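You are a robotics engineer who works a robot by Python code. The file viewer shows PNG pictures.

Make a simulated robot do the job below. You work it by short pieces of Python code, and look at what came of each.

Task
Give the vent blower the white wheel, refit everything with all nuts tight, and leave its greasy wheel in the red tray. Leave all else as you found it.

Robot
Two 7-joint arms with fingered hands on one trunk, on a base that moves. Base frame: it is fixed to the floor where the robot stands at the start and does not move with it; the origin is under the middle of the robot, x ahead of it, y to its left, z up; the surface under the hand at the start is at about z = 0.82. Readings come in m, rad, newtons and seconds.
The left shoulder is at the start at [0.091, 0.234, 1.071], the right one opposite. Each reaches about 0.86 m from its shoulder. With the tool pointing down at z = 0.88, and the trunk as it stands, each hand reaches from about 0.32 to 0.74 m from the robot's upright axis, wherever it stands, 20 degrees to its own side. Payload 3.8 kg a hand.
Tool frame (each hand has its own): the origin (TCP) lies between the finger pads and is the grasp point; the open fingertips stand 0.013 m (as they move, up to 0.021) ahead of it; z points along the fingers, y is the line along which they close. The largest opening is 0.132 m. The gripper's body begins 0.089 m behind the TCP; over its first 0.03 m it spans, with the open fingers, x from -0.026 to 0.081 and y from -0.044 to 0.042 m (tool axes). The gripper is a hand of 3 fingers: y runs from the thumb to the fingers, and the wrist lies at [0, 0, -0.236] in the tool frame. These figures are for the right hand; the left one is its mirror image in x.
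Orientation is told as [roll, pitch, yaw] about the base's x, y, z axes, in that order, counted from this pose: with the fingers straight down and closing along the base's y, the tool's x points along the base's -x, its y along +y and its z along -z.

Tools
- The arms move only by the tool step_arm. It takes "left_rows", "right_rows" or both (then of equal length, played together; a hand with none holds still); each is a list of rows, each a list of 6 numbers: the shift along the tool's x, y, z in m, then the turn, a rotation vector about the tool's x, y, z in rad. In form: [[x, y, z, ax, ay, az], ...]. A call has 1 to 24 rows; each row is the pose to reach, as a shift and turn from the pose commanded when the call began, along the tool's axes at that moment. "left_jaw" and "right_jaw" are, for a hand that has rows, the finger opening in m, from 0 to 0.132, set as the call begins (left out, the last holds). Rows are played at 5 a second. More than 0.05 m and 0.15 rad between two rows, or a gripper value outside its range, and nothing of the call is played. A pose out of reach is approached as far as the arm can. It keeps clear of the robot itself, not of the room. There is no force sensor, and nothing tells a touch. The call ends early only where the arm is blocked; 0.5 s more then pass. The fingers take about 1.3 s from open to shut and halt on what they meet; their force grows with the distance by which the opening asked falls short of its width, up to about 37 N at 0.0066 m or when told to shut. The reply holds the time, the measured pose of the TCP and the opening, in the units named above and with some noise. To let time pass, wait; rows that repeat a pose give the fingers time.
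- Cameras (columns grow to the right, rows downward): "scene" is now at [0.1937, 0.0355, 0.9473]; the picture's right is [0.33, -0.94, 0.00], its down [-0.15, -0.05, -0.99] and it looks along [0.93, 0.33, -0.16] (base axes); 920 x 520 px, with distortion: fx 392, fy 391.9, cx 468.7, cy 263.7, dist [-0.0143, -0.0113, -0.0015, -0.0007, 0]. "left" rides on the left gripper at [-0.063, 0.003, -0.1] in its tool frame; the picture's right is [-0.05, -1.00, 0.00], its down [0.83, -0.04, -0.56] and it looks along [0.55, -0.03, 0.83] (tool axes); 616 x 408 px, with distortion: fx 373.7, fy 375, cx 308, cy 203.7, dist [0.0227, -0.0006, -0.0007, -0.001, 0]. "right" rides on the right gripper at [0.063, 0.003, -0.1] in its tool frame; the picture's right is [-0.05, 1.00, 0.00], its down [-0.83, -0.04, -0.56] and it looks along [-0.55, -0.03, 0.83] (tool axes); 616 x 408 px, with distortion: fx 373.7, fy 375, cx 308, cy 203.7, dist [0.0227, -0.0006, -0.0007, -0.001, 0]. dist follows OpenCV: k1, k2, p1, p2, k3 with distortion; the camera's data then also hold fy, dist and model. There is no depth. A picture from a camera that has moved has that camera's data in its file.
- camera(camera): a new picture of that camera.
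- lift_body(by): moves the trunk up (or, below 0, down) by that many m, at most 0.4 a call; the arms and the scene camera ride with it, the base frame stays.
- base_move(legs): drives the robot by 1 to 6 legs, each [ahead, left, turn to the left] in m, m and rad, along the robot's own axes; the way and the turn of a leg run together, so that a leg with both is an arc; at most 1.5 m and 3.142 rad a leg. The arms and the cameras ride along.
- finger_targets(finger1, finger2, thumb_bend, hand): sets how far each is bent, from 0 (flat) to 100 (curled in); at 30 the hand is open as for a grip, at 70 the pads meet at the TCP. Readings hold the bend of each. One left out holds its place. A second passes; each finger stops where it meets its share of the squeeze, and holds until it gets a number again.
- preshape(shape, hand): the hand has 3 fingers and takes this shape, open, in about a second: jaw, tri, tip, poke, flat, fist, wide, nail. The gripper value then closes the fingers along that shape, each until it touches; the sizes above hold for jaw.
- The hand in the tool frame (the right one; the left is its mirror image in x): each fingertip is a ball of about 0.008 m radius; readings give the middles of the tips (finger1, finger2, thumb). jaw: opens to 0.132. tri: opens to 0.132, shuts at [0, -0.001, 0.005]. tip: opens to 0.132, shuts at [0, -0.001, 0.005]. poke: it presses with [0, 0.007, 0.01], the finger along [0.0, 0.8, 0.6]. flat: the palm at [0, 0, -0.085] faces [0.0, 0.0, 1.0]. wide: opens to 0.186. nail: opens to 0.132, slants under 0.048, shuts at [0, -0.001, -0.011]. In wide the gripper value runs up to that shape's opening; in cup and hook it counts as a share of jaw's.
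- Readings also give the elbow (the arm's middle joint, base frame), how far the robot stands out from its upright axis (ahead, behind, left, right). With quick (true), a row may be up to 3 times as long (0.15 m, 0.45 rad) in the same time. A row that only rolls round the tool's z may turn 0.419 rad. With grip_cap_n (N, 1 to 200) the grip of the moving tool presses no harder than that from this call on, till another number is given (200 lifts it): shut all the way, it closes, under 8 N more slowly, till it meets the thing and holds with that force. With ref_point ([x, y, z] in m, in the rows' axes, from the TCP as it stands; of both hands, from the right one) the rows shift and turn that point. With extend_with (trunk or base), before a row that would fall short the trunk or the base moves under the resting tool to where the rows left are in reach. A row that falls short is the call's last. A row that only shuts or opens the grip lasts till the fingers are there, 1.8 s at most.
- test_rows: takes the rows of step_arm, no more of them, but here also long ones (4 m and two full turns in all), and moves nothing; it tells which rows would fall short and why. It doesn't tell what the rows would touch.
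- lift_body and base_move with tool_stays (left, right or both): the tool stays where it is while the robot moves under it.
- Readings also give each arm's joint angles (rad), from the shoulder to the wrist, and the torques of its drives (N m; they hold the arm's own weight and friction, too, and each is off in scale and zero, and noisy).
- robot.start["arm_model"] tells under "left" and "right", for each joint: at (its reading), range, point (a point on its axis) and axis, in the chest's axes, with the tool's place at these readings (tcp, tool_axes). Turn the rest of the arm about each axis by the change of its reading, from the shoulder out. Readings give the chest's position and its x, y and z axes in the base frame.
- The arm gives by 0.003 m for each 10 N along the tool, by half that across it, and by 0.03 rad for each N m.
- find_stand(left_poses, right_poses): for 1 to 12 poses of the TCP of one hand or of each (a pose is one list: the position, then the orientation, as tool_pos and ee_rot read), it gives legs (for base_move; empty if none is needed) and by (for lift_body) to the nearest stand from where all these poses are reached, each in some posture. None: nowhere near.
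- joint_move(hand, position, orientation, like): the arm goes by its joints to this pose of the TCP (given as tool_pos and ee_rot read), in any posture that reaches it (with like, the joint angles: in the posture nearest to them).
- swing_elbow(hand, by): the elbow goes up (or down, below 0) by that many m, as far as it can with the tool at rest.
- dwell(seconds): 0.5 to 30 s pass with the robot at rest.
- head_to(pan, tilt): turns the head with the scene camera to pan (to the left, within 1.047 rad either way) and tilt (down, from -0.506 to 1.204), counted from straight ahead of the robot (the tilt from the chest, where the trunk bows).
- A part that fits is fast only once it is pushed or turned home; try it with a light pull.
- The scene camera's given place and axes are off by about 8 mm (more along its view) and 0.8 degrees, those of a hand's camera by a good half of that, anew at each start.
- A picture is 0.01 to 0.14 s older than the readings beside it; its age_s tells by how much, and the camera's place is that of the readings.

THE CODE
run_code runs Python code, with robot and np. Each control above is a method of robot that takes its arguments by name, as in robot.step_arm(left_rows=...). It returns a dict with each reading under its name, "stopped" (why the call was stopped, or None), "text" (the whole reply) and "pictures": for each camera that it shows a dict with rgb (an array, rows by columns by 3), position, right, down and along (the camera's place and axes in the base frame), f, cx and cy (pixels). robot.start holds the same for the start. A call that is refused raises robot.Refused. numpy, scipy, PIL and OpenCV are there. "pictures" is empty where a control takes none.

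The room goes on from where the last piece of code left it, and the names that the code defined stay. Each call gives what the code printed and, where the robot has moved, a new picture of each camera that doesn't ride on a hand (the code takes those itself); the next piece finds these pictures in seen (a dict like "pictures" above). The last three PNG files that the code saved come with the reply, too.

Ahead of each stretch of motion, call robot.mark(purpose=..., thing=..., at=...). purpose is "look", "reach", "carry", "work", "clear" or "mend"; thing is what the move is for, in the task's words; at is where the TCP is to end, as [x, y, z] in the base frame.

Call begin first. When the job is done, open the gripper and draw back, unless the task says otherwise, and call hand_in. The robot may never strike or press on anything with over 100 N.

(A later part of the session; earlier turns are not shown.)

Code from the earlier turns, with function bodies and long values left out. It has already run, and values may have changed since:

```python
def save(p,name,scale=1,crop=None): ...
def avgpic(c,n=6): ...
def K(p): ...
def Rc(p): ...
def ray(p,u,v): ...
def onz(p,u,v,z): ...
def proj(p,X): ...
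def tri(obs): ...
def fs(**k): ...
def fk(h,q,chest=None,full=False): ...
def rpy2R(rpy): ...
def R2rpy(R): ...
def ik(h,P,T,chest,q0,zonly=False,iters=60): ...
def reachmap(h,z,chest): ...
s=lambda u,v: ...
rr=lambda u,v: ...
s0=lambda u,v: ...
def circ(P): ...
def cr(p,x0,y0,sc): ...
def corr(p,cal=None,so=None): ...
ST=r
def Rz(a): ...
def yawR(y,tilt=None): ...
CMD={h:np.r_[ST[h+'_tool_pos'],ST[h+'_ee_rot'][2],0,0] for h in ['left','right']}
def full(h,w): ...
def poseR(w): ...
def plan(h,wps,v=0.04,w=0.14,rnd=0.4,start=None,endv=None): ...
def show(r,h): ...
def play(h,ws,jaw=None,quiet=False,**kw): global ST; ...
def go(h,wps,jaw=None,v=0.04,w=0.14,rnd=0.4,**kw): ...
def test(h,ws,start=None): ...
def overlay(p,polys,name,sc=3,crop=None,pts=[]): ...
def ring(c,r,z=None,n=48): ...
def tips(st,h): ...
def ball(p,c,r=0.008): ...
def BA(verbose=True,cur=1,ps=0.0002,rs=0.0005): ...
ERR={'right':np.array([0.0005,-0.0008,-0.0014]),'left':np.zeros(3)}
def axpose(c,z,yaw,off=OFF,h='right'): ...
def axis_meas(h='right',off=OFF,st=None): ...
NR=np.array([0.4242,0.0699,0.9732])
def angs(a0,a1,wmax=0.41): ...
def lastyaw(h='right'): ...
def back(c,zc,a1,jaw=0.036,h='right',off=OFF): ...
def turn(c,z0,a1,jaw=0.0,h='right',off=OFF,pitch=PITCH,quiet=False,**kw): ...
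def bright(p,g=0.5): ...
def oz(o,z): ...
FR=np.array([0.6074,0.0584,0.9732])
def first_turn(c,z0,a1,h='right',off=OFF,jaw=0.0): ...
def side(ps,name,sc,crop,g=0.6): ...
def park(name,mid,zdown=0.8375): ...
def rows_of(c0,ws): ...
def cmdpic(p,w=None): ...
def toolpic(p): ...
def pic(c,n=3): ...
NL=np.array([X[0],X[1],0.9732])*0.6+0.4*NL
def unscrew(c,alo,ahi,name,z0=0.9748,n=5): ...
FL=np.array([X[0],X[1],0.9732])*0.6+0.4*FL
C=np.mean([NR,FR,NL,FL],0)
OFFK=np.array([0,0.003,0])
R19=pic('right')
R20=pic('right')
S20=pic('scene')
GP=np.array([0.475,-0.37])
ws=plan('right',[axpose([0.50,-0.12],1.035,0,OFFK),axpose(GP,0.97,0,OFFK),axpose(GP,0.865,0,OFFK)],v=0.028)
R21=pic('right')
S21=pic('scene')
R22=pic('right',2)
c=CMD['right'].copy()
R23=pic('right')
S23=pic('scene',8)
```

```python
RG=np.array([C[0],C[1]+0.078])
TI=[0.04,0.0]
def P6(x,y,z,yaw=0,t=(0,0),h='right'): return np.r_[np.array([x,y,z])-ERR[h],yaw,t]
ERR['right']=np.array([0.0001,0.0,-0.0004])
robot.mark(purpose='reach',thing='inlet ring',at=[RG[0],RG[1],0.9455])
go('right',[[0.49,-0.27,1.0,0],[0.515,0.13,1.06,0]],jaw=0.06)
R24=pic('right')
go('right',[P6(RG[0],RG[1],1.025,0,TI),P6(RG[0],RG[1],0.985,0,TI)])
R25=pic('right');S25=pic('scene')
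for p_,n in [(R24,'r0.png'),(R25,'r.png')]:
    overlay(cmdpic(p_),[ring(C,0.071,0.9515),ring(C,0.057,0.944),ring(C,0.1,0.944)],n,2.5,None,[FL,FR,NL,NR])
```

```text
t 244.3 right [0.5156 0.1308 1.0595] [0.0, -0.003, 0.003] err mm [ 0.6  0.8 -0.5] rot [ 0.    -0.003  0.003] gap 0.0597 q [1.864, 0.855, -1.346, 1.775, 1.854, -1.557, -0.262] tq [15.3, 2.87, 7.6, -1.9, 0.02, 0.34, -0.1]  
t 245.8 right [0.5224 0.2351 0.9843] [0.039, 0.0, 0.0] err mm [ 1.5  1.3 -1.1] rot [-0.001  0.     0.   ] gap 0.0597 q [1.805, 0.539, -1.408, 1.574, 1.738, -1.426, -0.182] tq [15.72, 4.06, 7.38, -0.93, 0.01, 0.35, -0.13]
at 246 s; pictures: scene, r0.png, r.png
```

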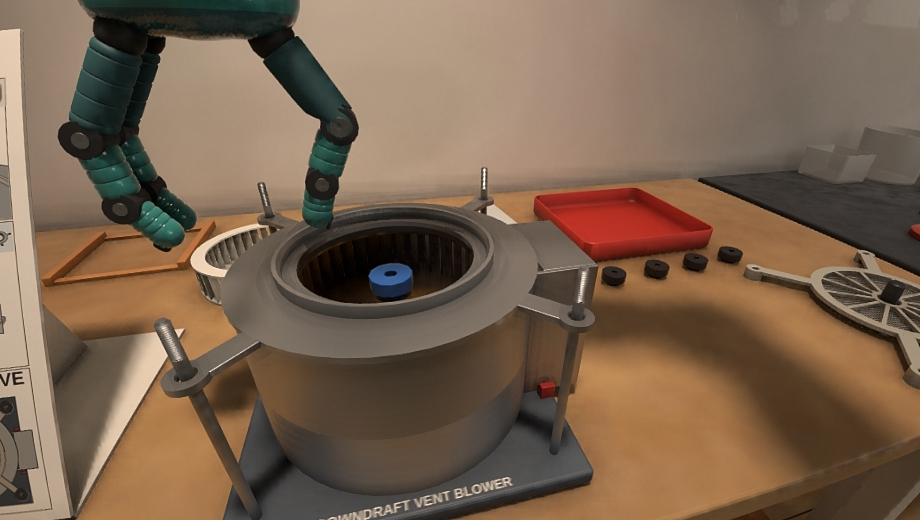

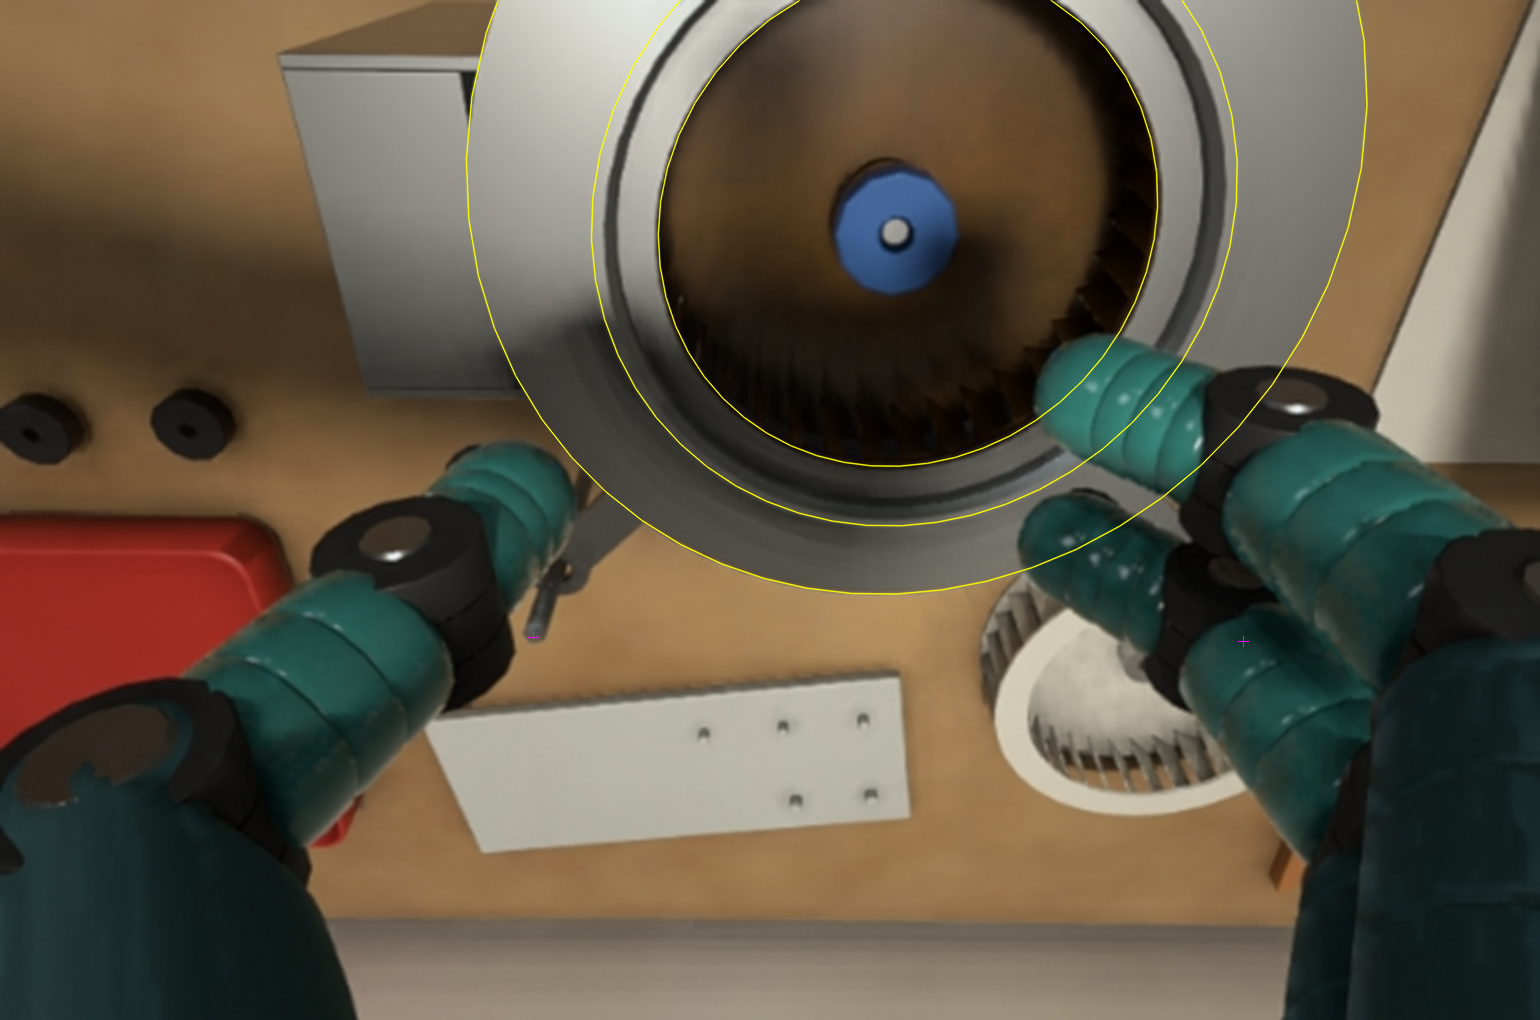

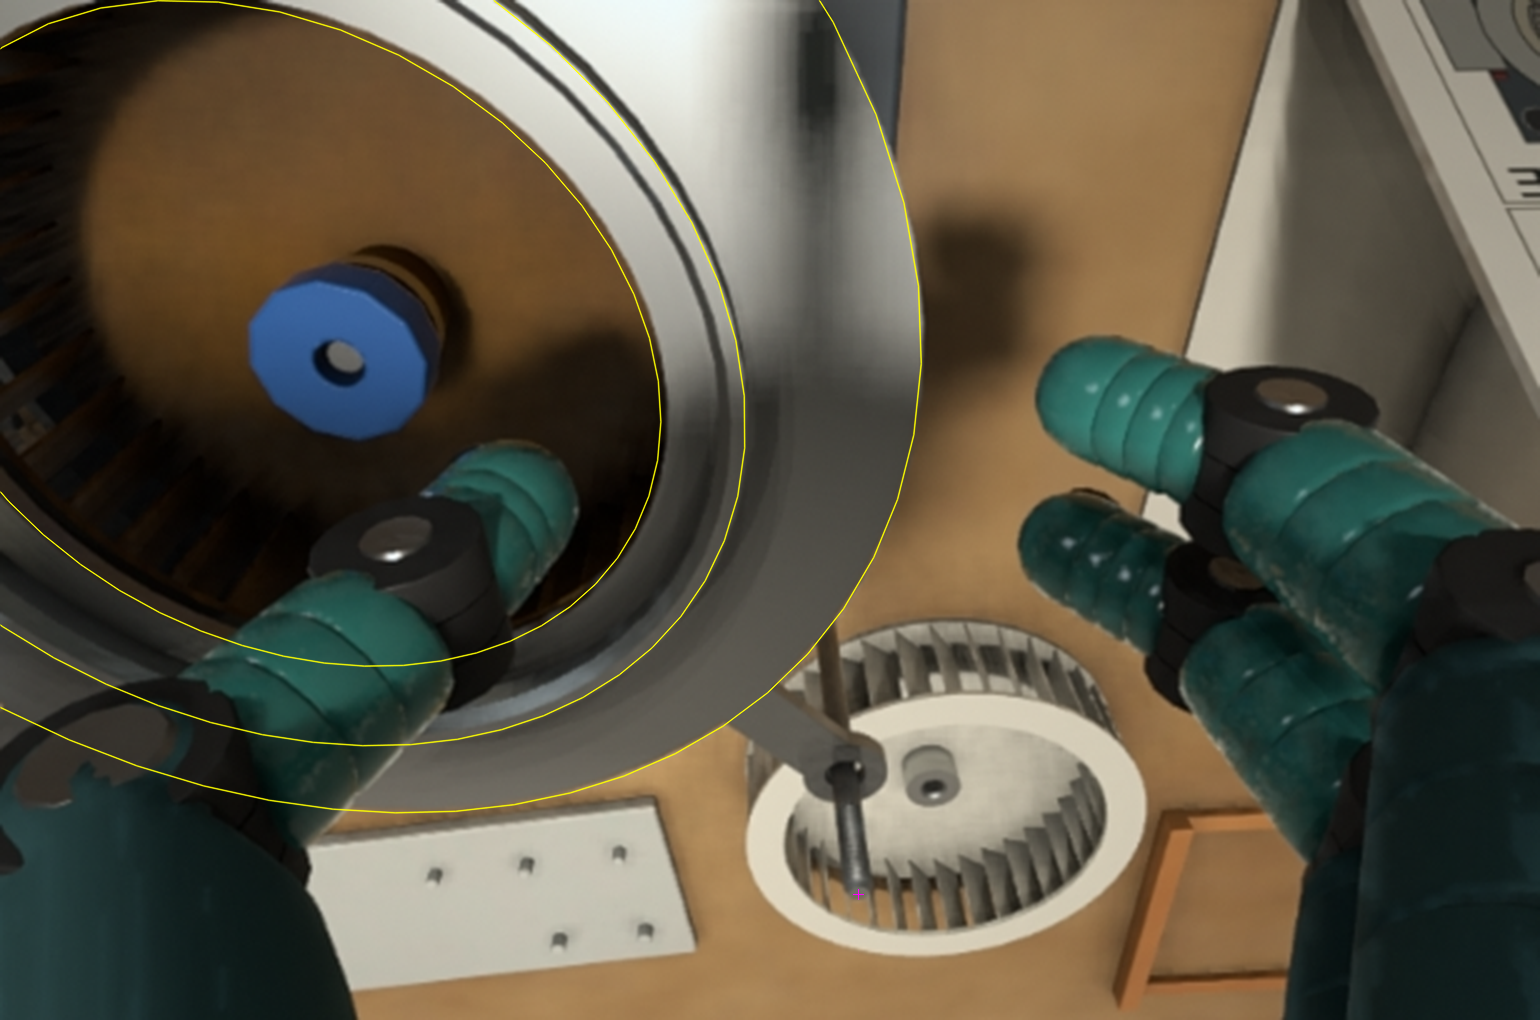

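```python
go('right',[P6(RG[0],RG[1]+0.0005,0.9455,0,TI)],v=0.014)
S26=pic('scene')
c=CMD['right'].copy()
play('right',[c,c],jaw=0.0)
print(ST['right_fingertips'])
R27=pic('right');S27=pic('scene')
robot.mark(purpose='carry',thing='inlet ring',at=[0.475,-0.247,0.839])
play('right',[c+[0,0,d,0,0,0] for d in [0.002,0.005,0.008]])
print(ST['right_fingertips'])
R28=pic('right');S28=pic('scene')
save(S27,'s0.png',3,(130,130,630,420));save(S28,'s.png',3,(130,130,630,420));side([R27,R28],'r.png',1.4,(0,0,616,408),0.8)
```

```text
t 247.0 right [0.5216 0.2339 0.9449] [0.039, 0.0, 0.0] err mm [ 0.7 -0.4 -1. ] rot [-0.001  0.     0.   ] gap 0.0597 q [1.758, 0.518, -1.464, 1.58, 1.688, -1.358, -0.173] tq [16.18, 3.54, 7.49, -0.75, 0.01, 0.32, -0.08]  
t 248.7 right [0.522  0.2351 0.9436] [0.052, 0.0, 0.003] err mm [ 1.1  0.8 -2.3] rot [0.012 0.    0.003] gap 0.0289 q [1.752, 0.525, -1.461, 1.587, 1.686, -1.347, -0.175] tq [17.0, 3.92, 7.46, -0.6, 0.17, -0.64, -0.09]  
[[0.0118, 0.0186, 0.0029], [-0.0125, 0.0193, 0.0031], [0.0001, -0.0092, -0.0027]]
t 251.2 right [0.5209 0.2322 0.9491] [0.052, 0.005, 0.002] err mm [-0.  -2.1 -4.8] rot [0.012 0.005 0.002] gap 0.0146 q [1.756, 0.534, -1.452, 1.592, 1.693, -1.358, -0.176] tq [20.6, 3.63, 10.72, -0.77, 0.27, 0.74, -0.02]  
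[[0.0119, 0.0064, -0.0001], [-0.0125, 0.0057, -0.0001], [-0.0002, -0.0086, -0.0006]]
at 251 s; pictures: scene, s0.png, s.png, r.png
```

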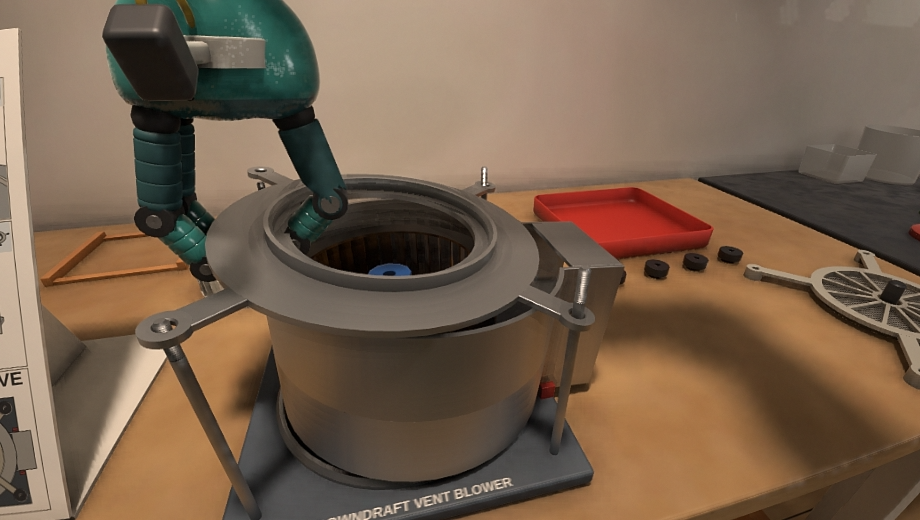

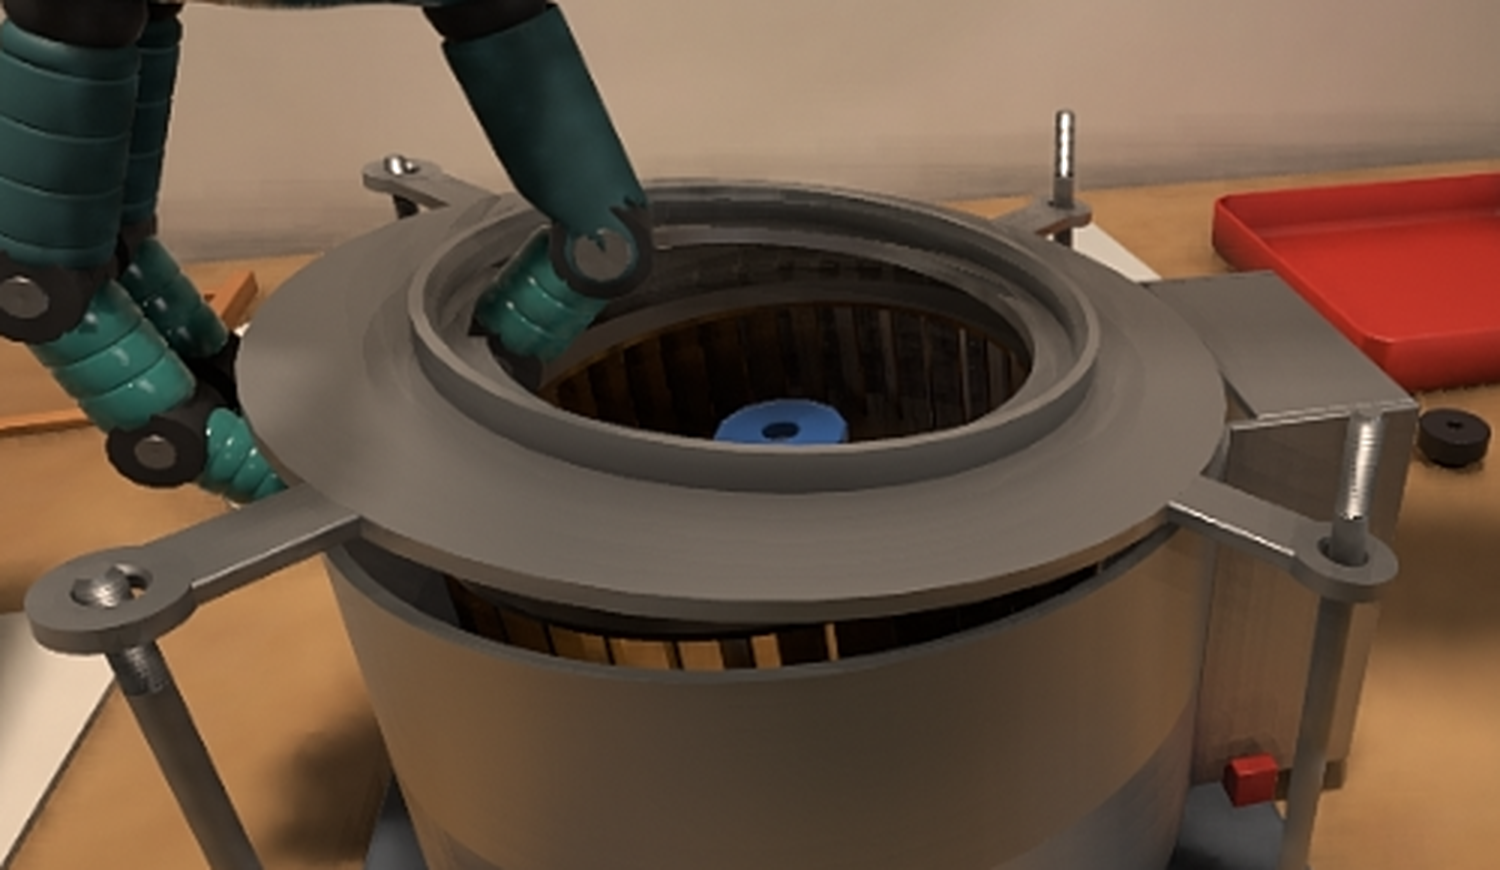

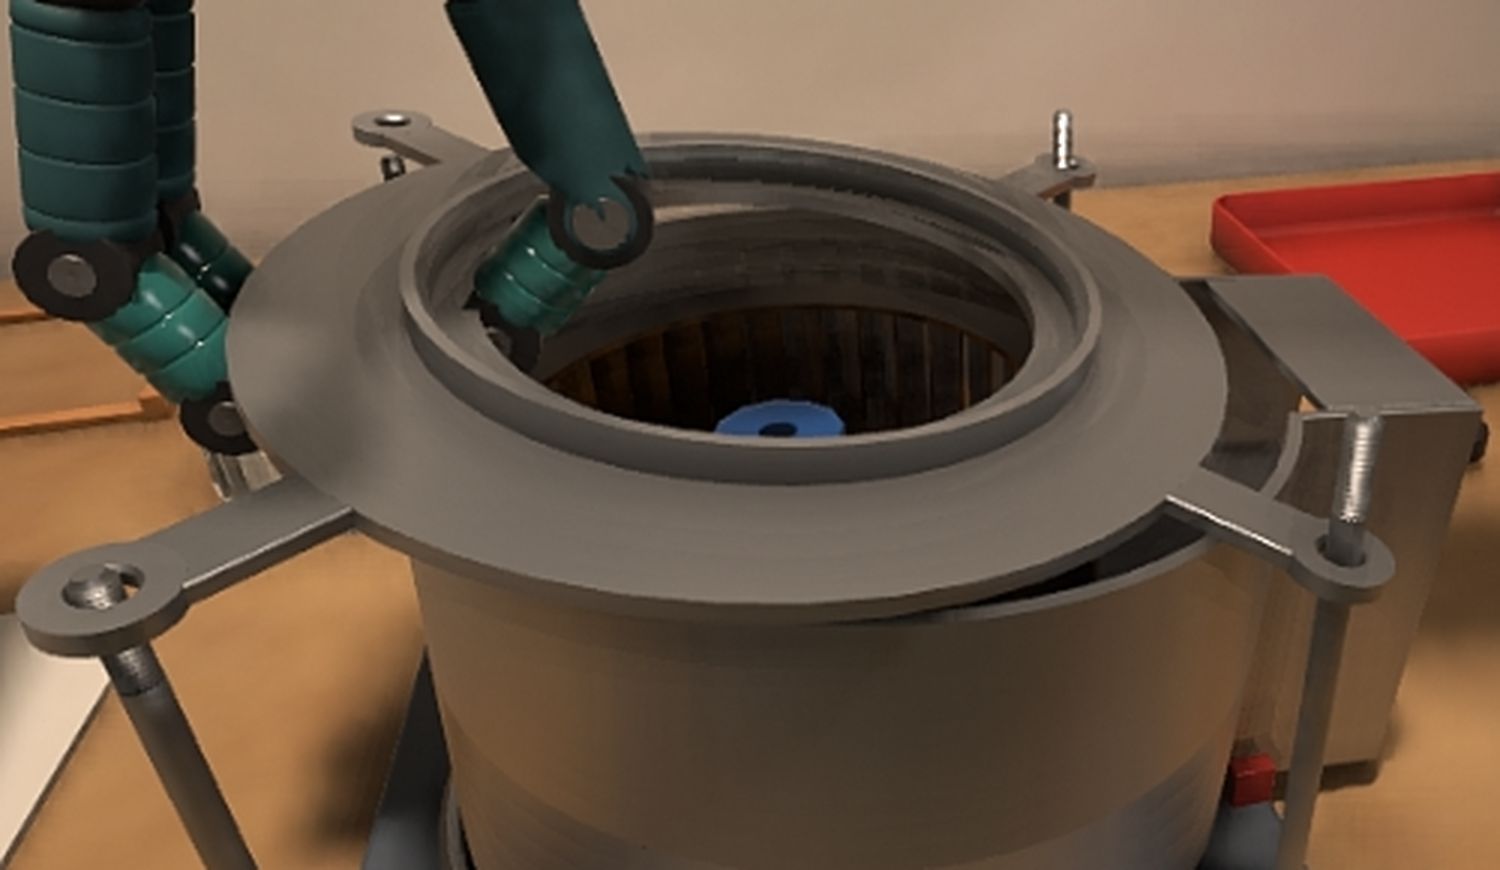

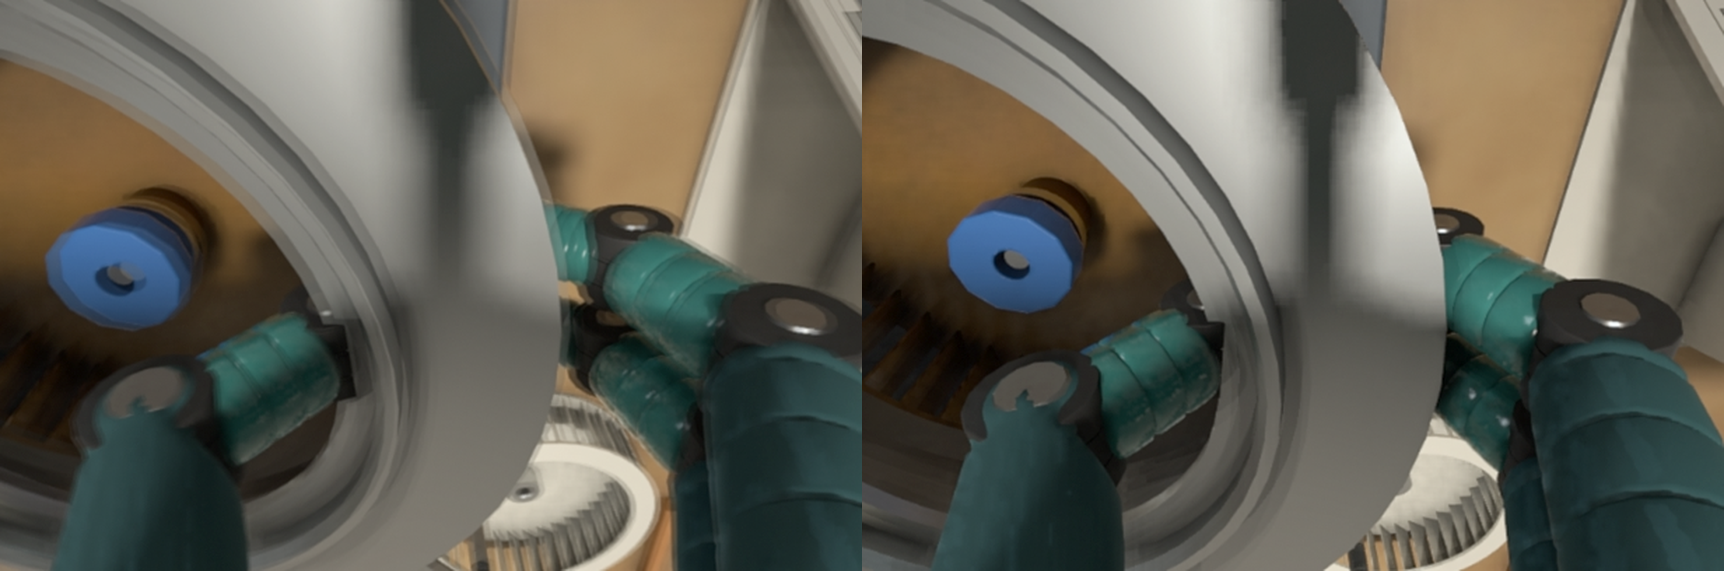

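```python
S29=pic('scene',8);R29=pic('right',6);L29=pic('left',3)
save(bright(S29,0.75),'s.png',3,(120,150,660,520))
save(bright(R29,0.7),'r.png',2.5)
save(bright(S23,0.75),'s0.png',3,(120,150,660,520))
print(ST['text'])
```

```text
clock: 251.2
left_tool_pos: [0.4601, 0.5128, 1.1929]
left_ee_rot: [0.0, -0.001, -0.001]
left_finger_gap: 0.132
left_shape: jaw
left_bend: [30.0, 30.0, 30.0]
left_fingertips: [[-0.0117, 0.0742, 0.0047], [0.0113, 0.0738, 0.0052], [-0.0006, -0.075, 0.0043]]
left_joint angles: [1.632, 1.496, -0.82, 1.874, -1.126, 2.007, -0.665]
left_joint torques: [10.91, 3.26, 7.71, -2.97, -0.03, 0.0, -0.03]
left_elbow: [0.2744, 0.7055, 1.2917]
right_tool_pos: [0.5209, 0.2322, 0.9491]
right_ee_rot: [0.052, 0.005, 0.002]
right_finger_gap: 0.0146
right_shape: jaw
right_bend: [72.0, 72.0, 67.0]
right_fingertips: [[0.0119, 0.0064, -0.0001], [-0.0125, 0.0057, -0.0001], [-0.0002, -0.0086, -0.0006]]
right_joint angles: [1.756, 0.534, -1.452, 1.592, 1.693, -1.358, -0.176]
right_joint torques: [20.6, 3.63, 10.72, -0.77, 0.27, 0.74, -0.02]
right_elbow: [0.4398, -0.0639, 1.2286]
right joints allow a turn about the tool's z of: [3.665, -2.793]
trunk travel left (down, up): [-0.479, 0.002]
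robot x, y, heading: [0.0942, 0.1987, -0.003]
stands out: [0.469, 0.28, 0.576, 0.325]
chest position: [0.0795, 0.198, 1.1824]
chest axes: [[0.9912, -0.0036, -0.1321], [0.0036, 1.0, 0.0], [0.1321, -0.0005, 0.9912]]
head pan, tilt: [-0.298, 0.499]
at 251 s; pictures: s.png, r.png, s0.png
```

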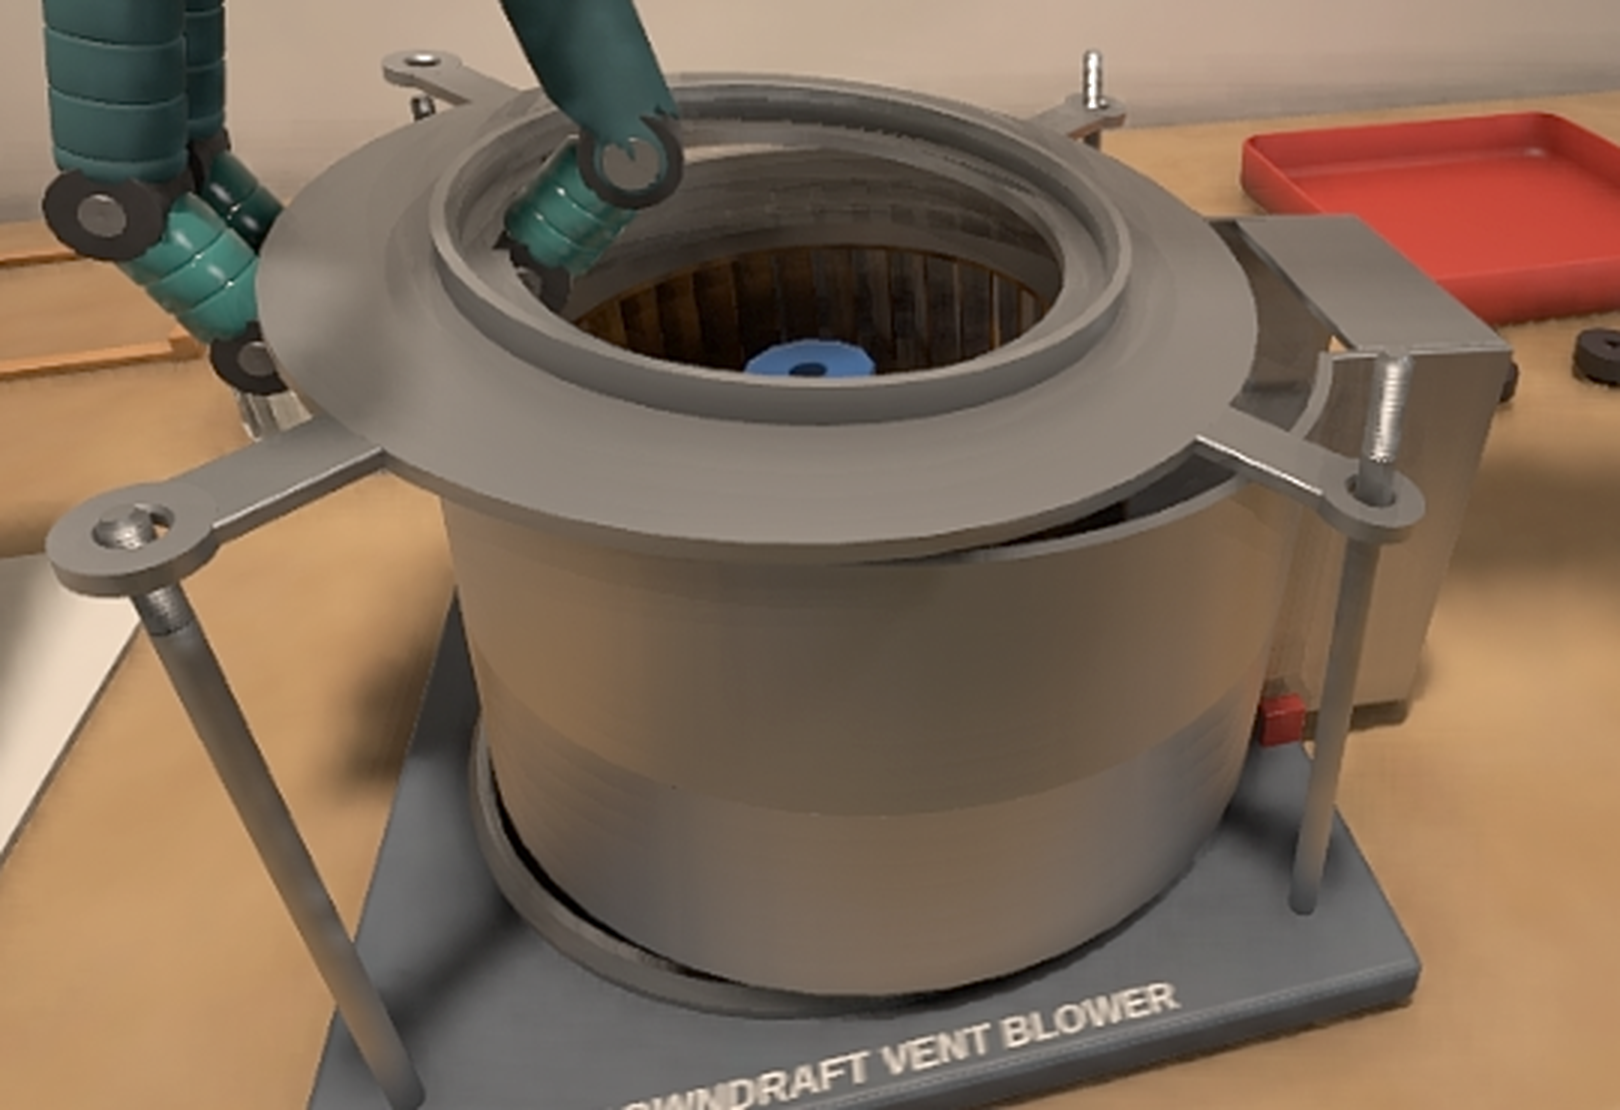

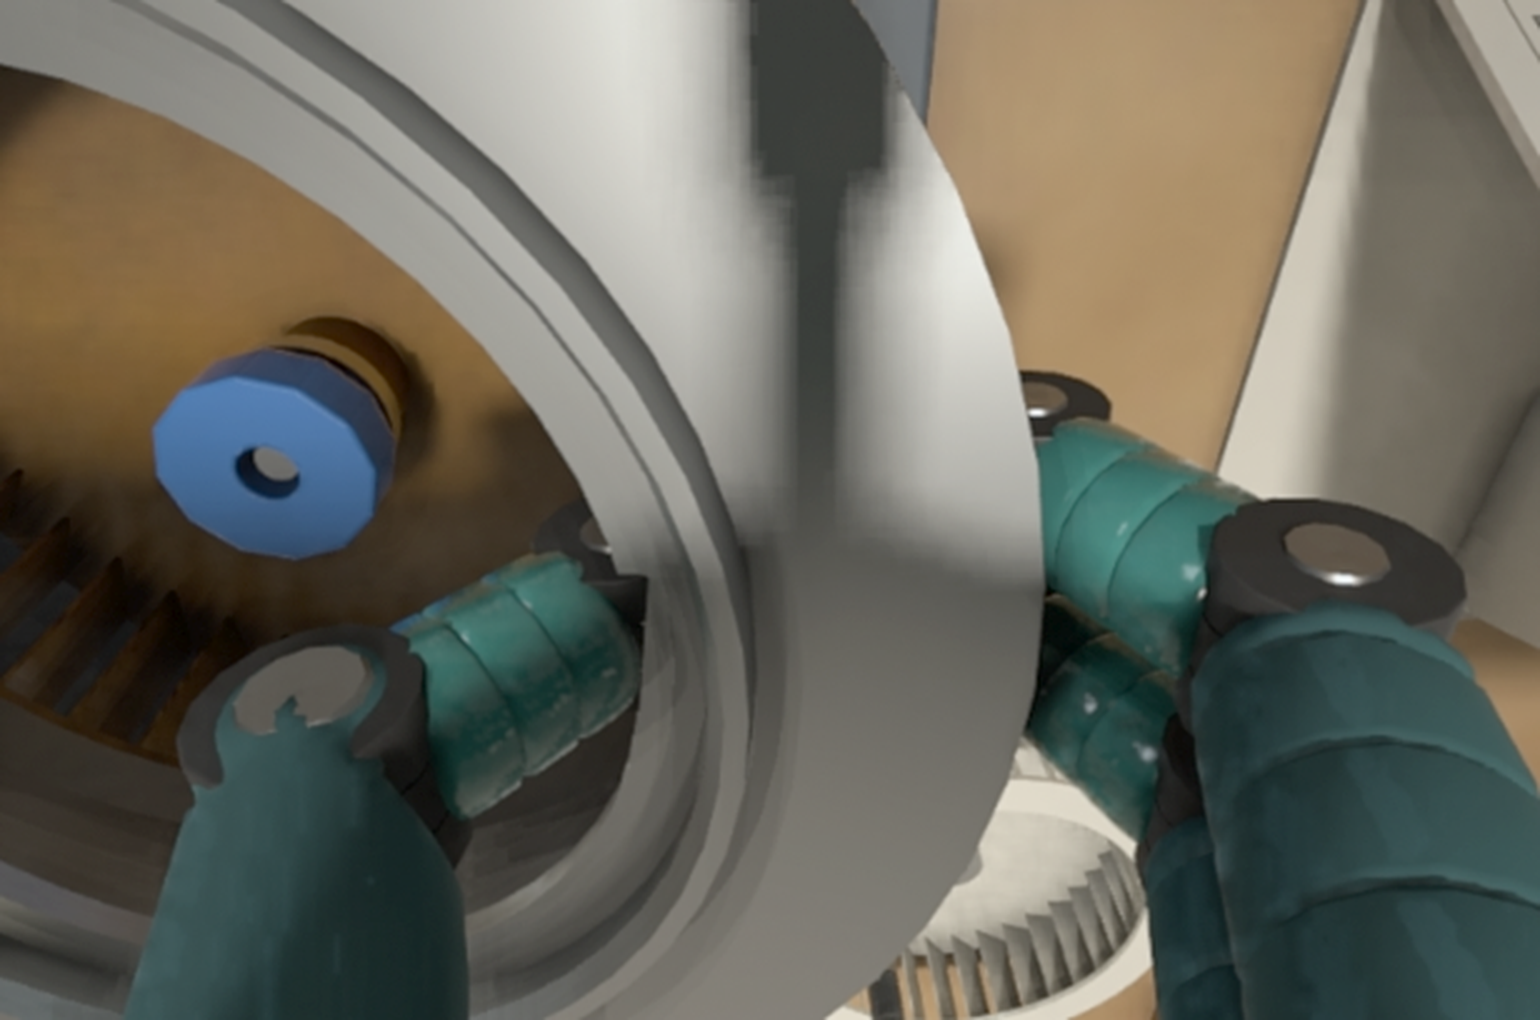

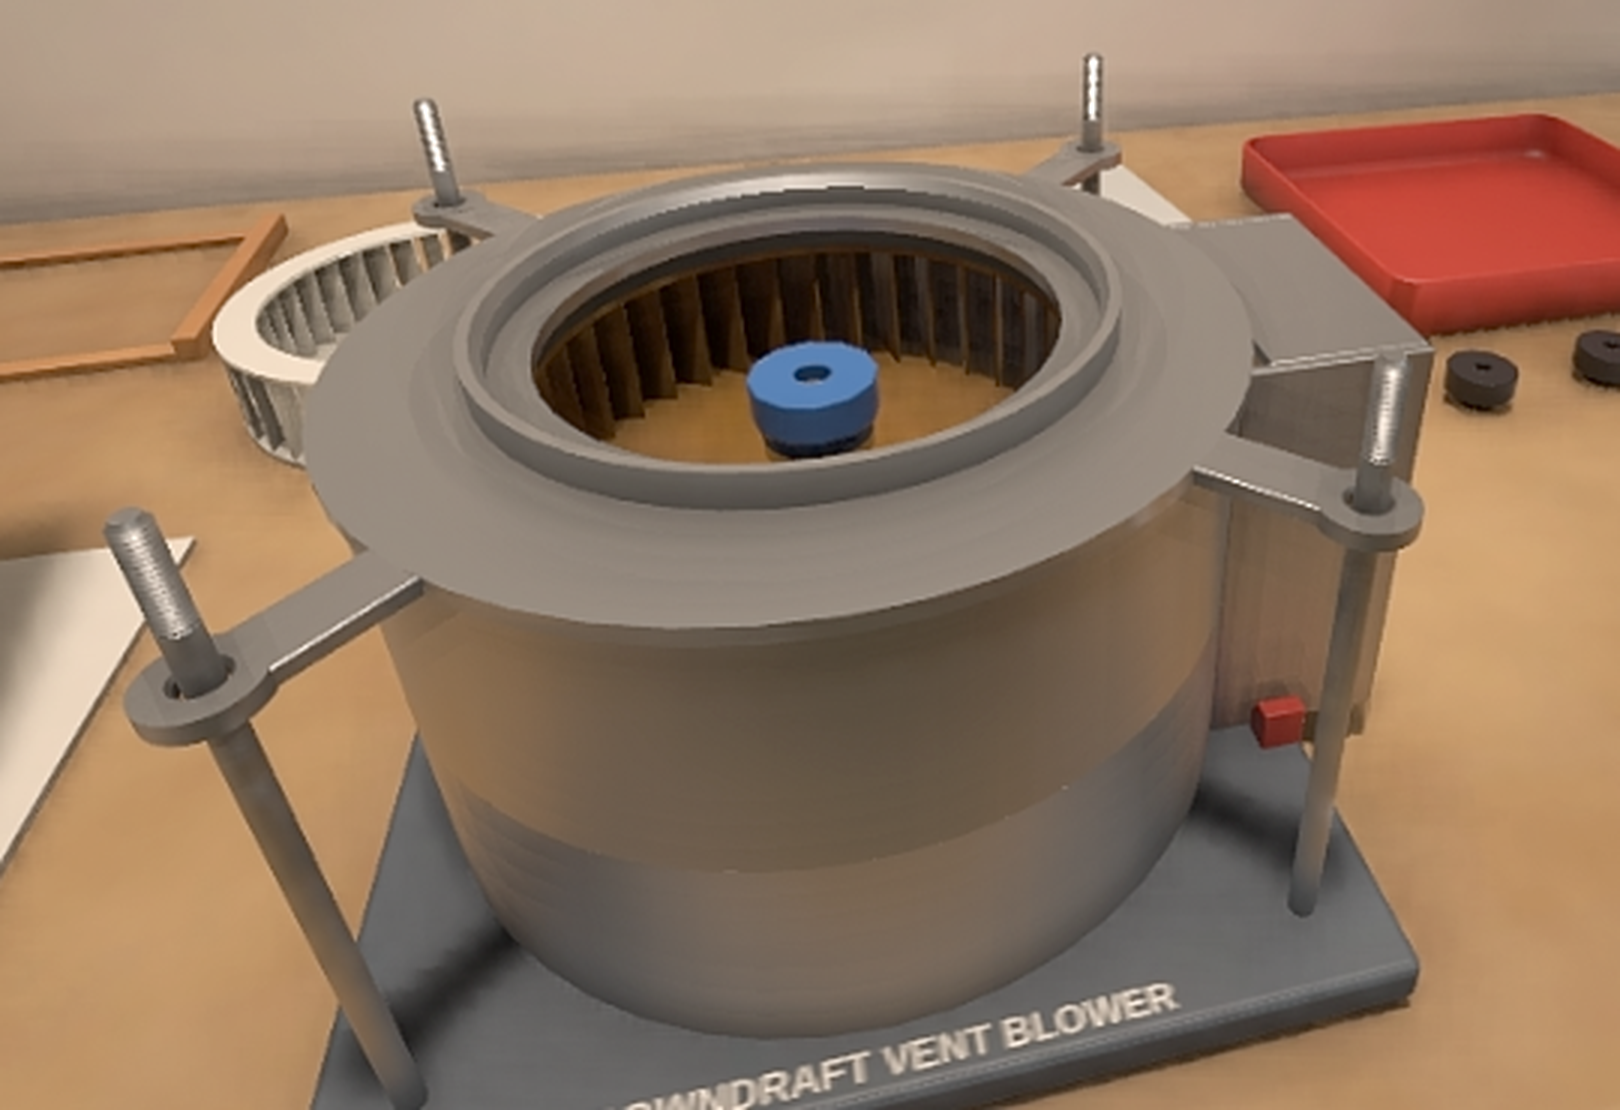

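```python
robot.mark(purpose='mend',thing='inlet ring and housing',at=[RG[0],RG[1],0.946])
c=CMD['right'].copy()
play('right',[c+[0,0,-0.003,0,0,0],c+[0,0,-0.006,0,0,0],c+[0,0,-0.008,0,0,0]])
c=CMD['right'].copy()
play('right',[c],jaw=0.022); print(ST['right_fingertips'])
Sa=pic('scene',2)
play('right',[c],jaw=0.036); print(ST['right_fingertips'])
Sb=pic('scene',2)
save(bright(Sa,0.75),'s0.png',2.4,(120,150,660,520));save(bright(Sb,0.75),'s.png',2.4,(120,150,660,520))
```

```text
t 252.1 right [0.5217 0.2341 0.9441] [0.052, 0.003, 0.002] err mm [ 0.8 -0.2 -1.8] rot [0.012 0.003 0.002] gap 0.0125 q [1.751, 0.525, -1.457, 1.585, 1.686, -1.354, -0.176] tq [17.67, 3.26, 7.98, 0.16, 0.44, 0.11, -0.06]  
t 253.4 right [0.5214 0.2343 0.9439] [0.039, 0.0, 0.0] err mm [ 0.5 -0.  -2. ] rot [-0.001  0.     0.   ] gap 0.0212 q [1.754, 0.518, -1.461, 1.58, 1.686, -1.36, -0.173] tq [17.34, 3.52, 7.49, -0.95, 0.1, 0.18, -0.04]  
[[0.0123, 0.011, 0.0022], [-0.012, 0.0105, 0.0006], [0.0001, -0.012, 0.0001]]
t 254.3 right [0.5215 0.2343 0.9443] [0.038, 0.0, 0.0] err mm [ 0.6 -0.  -1.6] rot [-0.002  0.     0.   ] gap 0.0367 q [1.756, 0.518, -1.461, 1.578, 1.686, -1.361, -0.173] tq [16.79, 3.71, 7.6, -0.76, 0.09, 0.26, -0.03]  
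[[0.0118, 0.0242, 0.0052], [-0.0122, 0.025, 0.0049], [-0.0002, -0.0278, 0.0047]]
at 254 s; pictures: scene, s0.png, s.png
```

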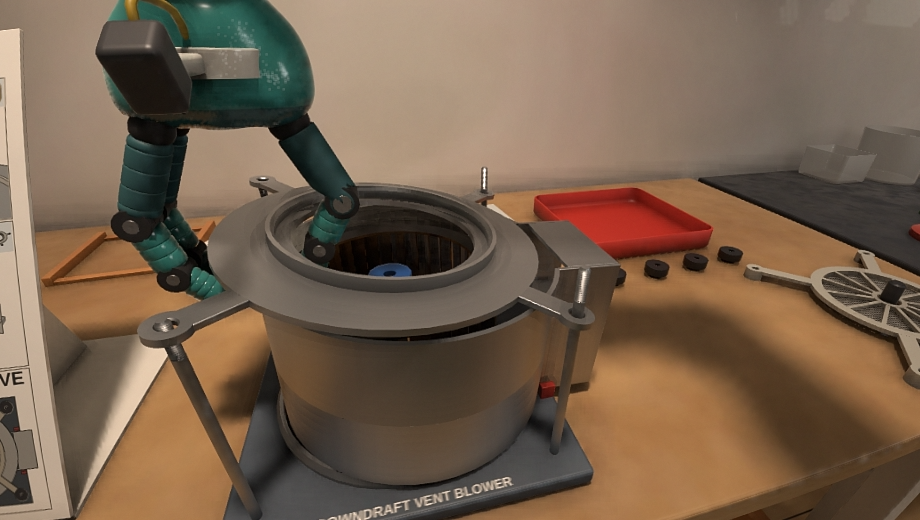

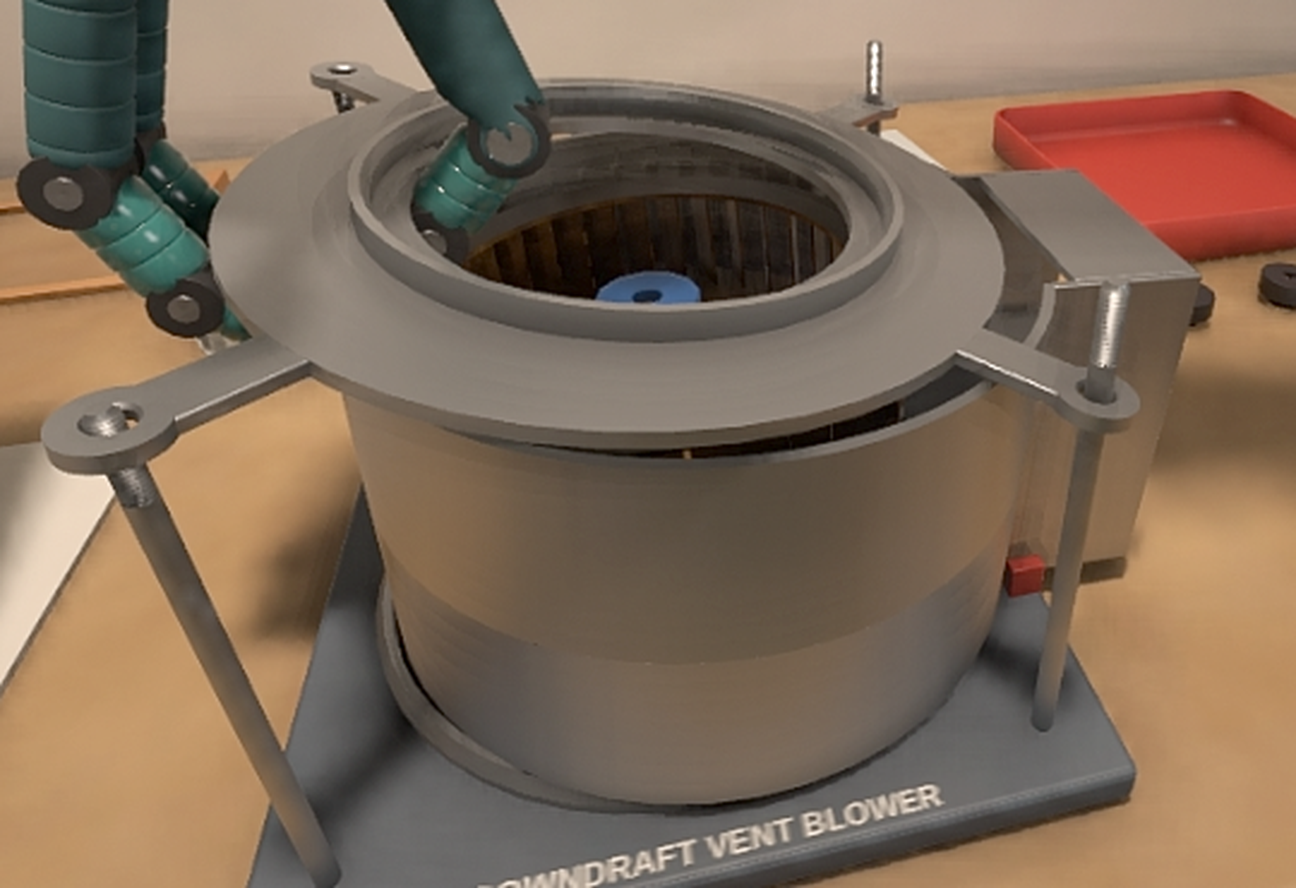

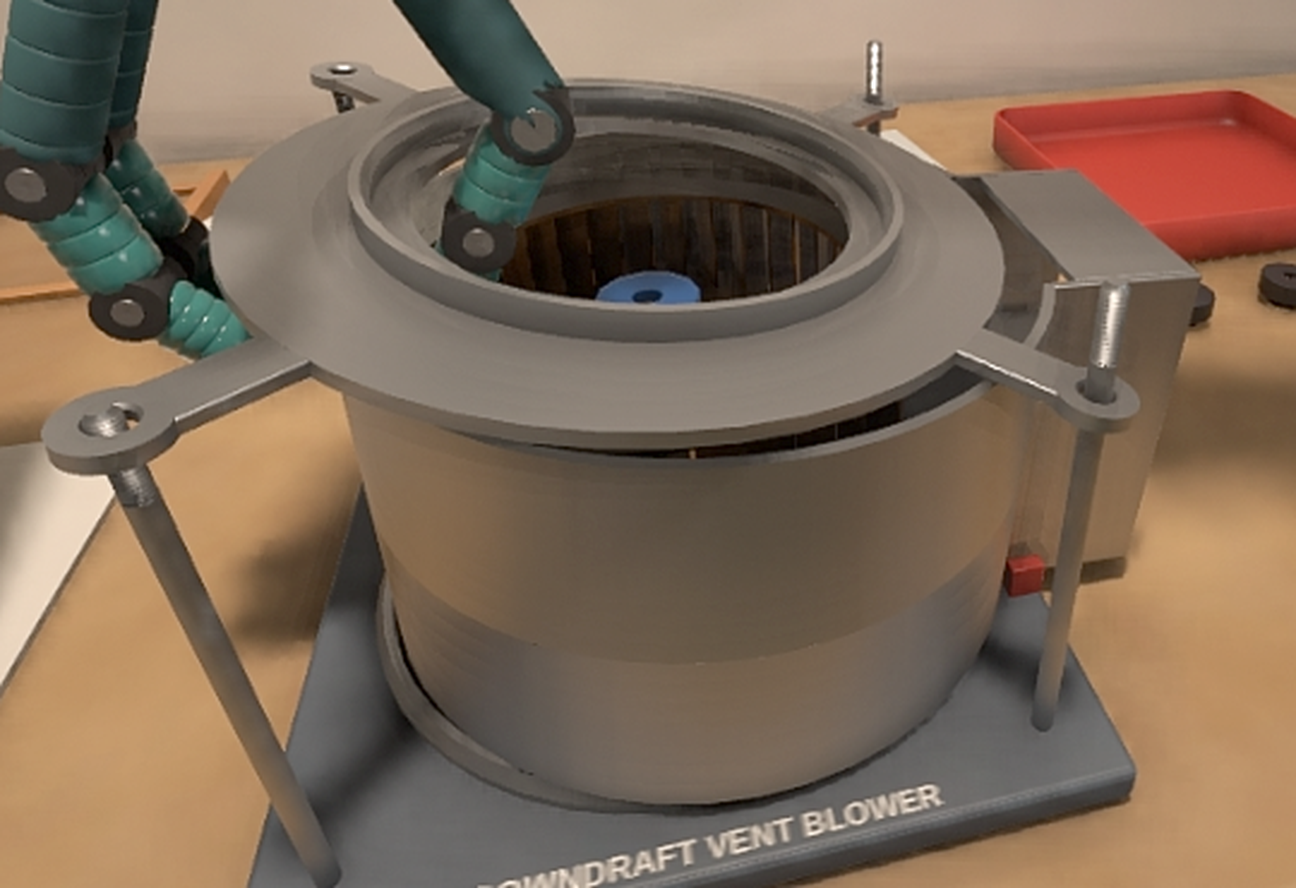

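```python
c=CMD['right'].copy()
play('right',[c],jaw=0.062)
go('right',[P6(RG[0],RG[1],1.0,0,TI),P6(C[0],C[1]+0.01,1.05,0,(0.13,0))],v=0.02)
r=robot.preshape(shape='wide',hand='right'); ST=r; show(r,'right'); print(r['right_fingertips'],r['right_bend'])
R30=pic('right',5);S30=pic('scene',6)
save(bright(S30,0.75),'s.png',3,(120,140,660,520));save(bright(R30,0.8),'r.png',2.5)
```

```text
t 255.1 right [0.5215 0.2343 0.9443] [0.038, 0.0, 0.0] err mm [ 0.6 -0.  -1.6] rot [-0.002  0.     0.   ] gap 0.0611 q [1.756, 0.518, -1.461, 1.578, 1.686, -1.361, -0.173] tq [16.83, 3.99, 7.42, -0.92, 0.13, 0.26, -0.1]  
t 257.2 right [0.521  0.1664 1.0505] [0.132, 0.001, 0.003] err mm [0.1 0.6 0.1] rot [0.002 0.001 0.003] gap 0.0613 q [1.808, 0.822, -1.309, 1.751, 1.84, -1.449, -0.262] tq [16.45, 2.55, 7.58, -1.84, 0.2, 0.28, -0.17]  
t 258.1 right [0.5217 0.1677 1.05  ] [0.13, 0.001, 0.001] err mm [ 0.8  1.9 -0.4] rot [-0.     0.001  0.001] gap 0.1494 q [1.81, 0.82, -1.309, 1.749, 1.84, -1.45, -0.262] tq [15.81, 2.56, 7.68, -1.64, 0.1, 0.42, -0.15]  
[[0.0118, 0.0989, -0.011], [-0.0126, 0.1001, -0.0103], [-0.0004, -0.0951, -0.0102]] [5.0, 5.0, 33.0]
at 258 s; pictures: scene, s.png, r.png
```

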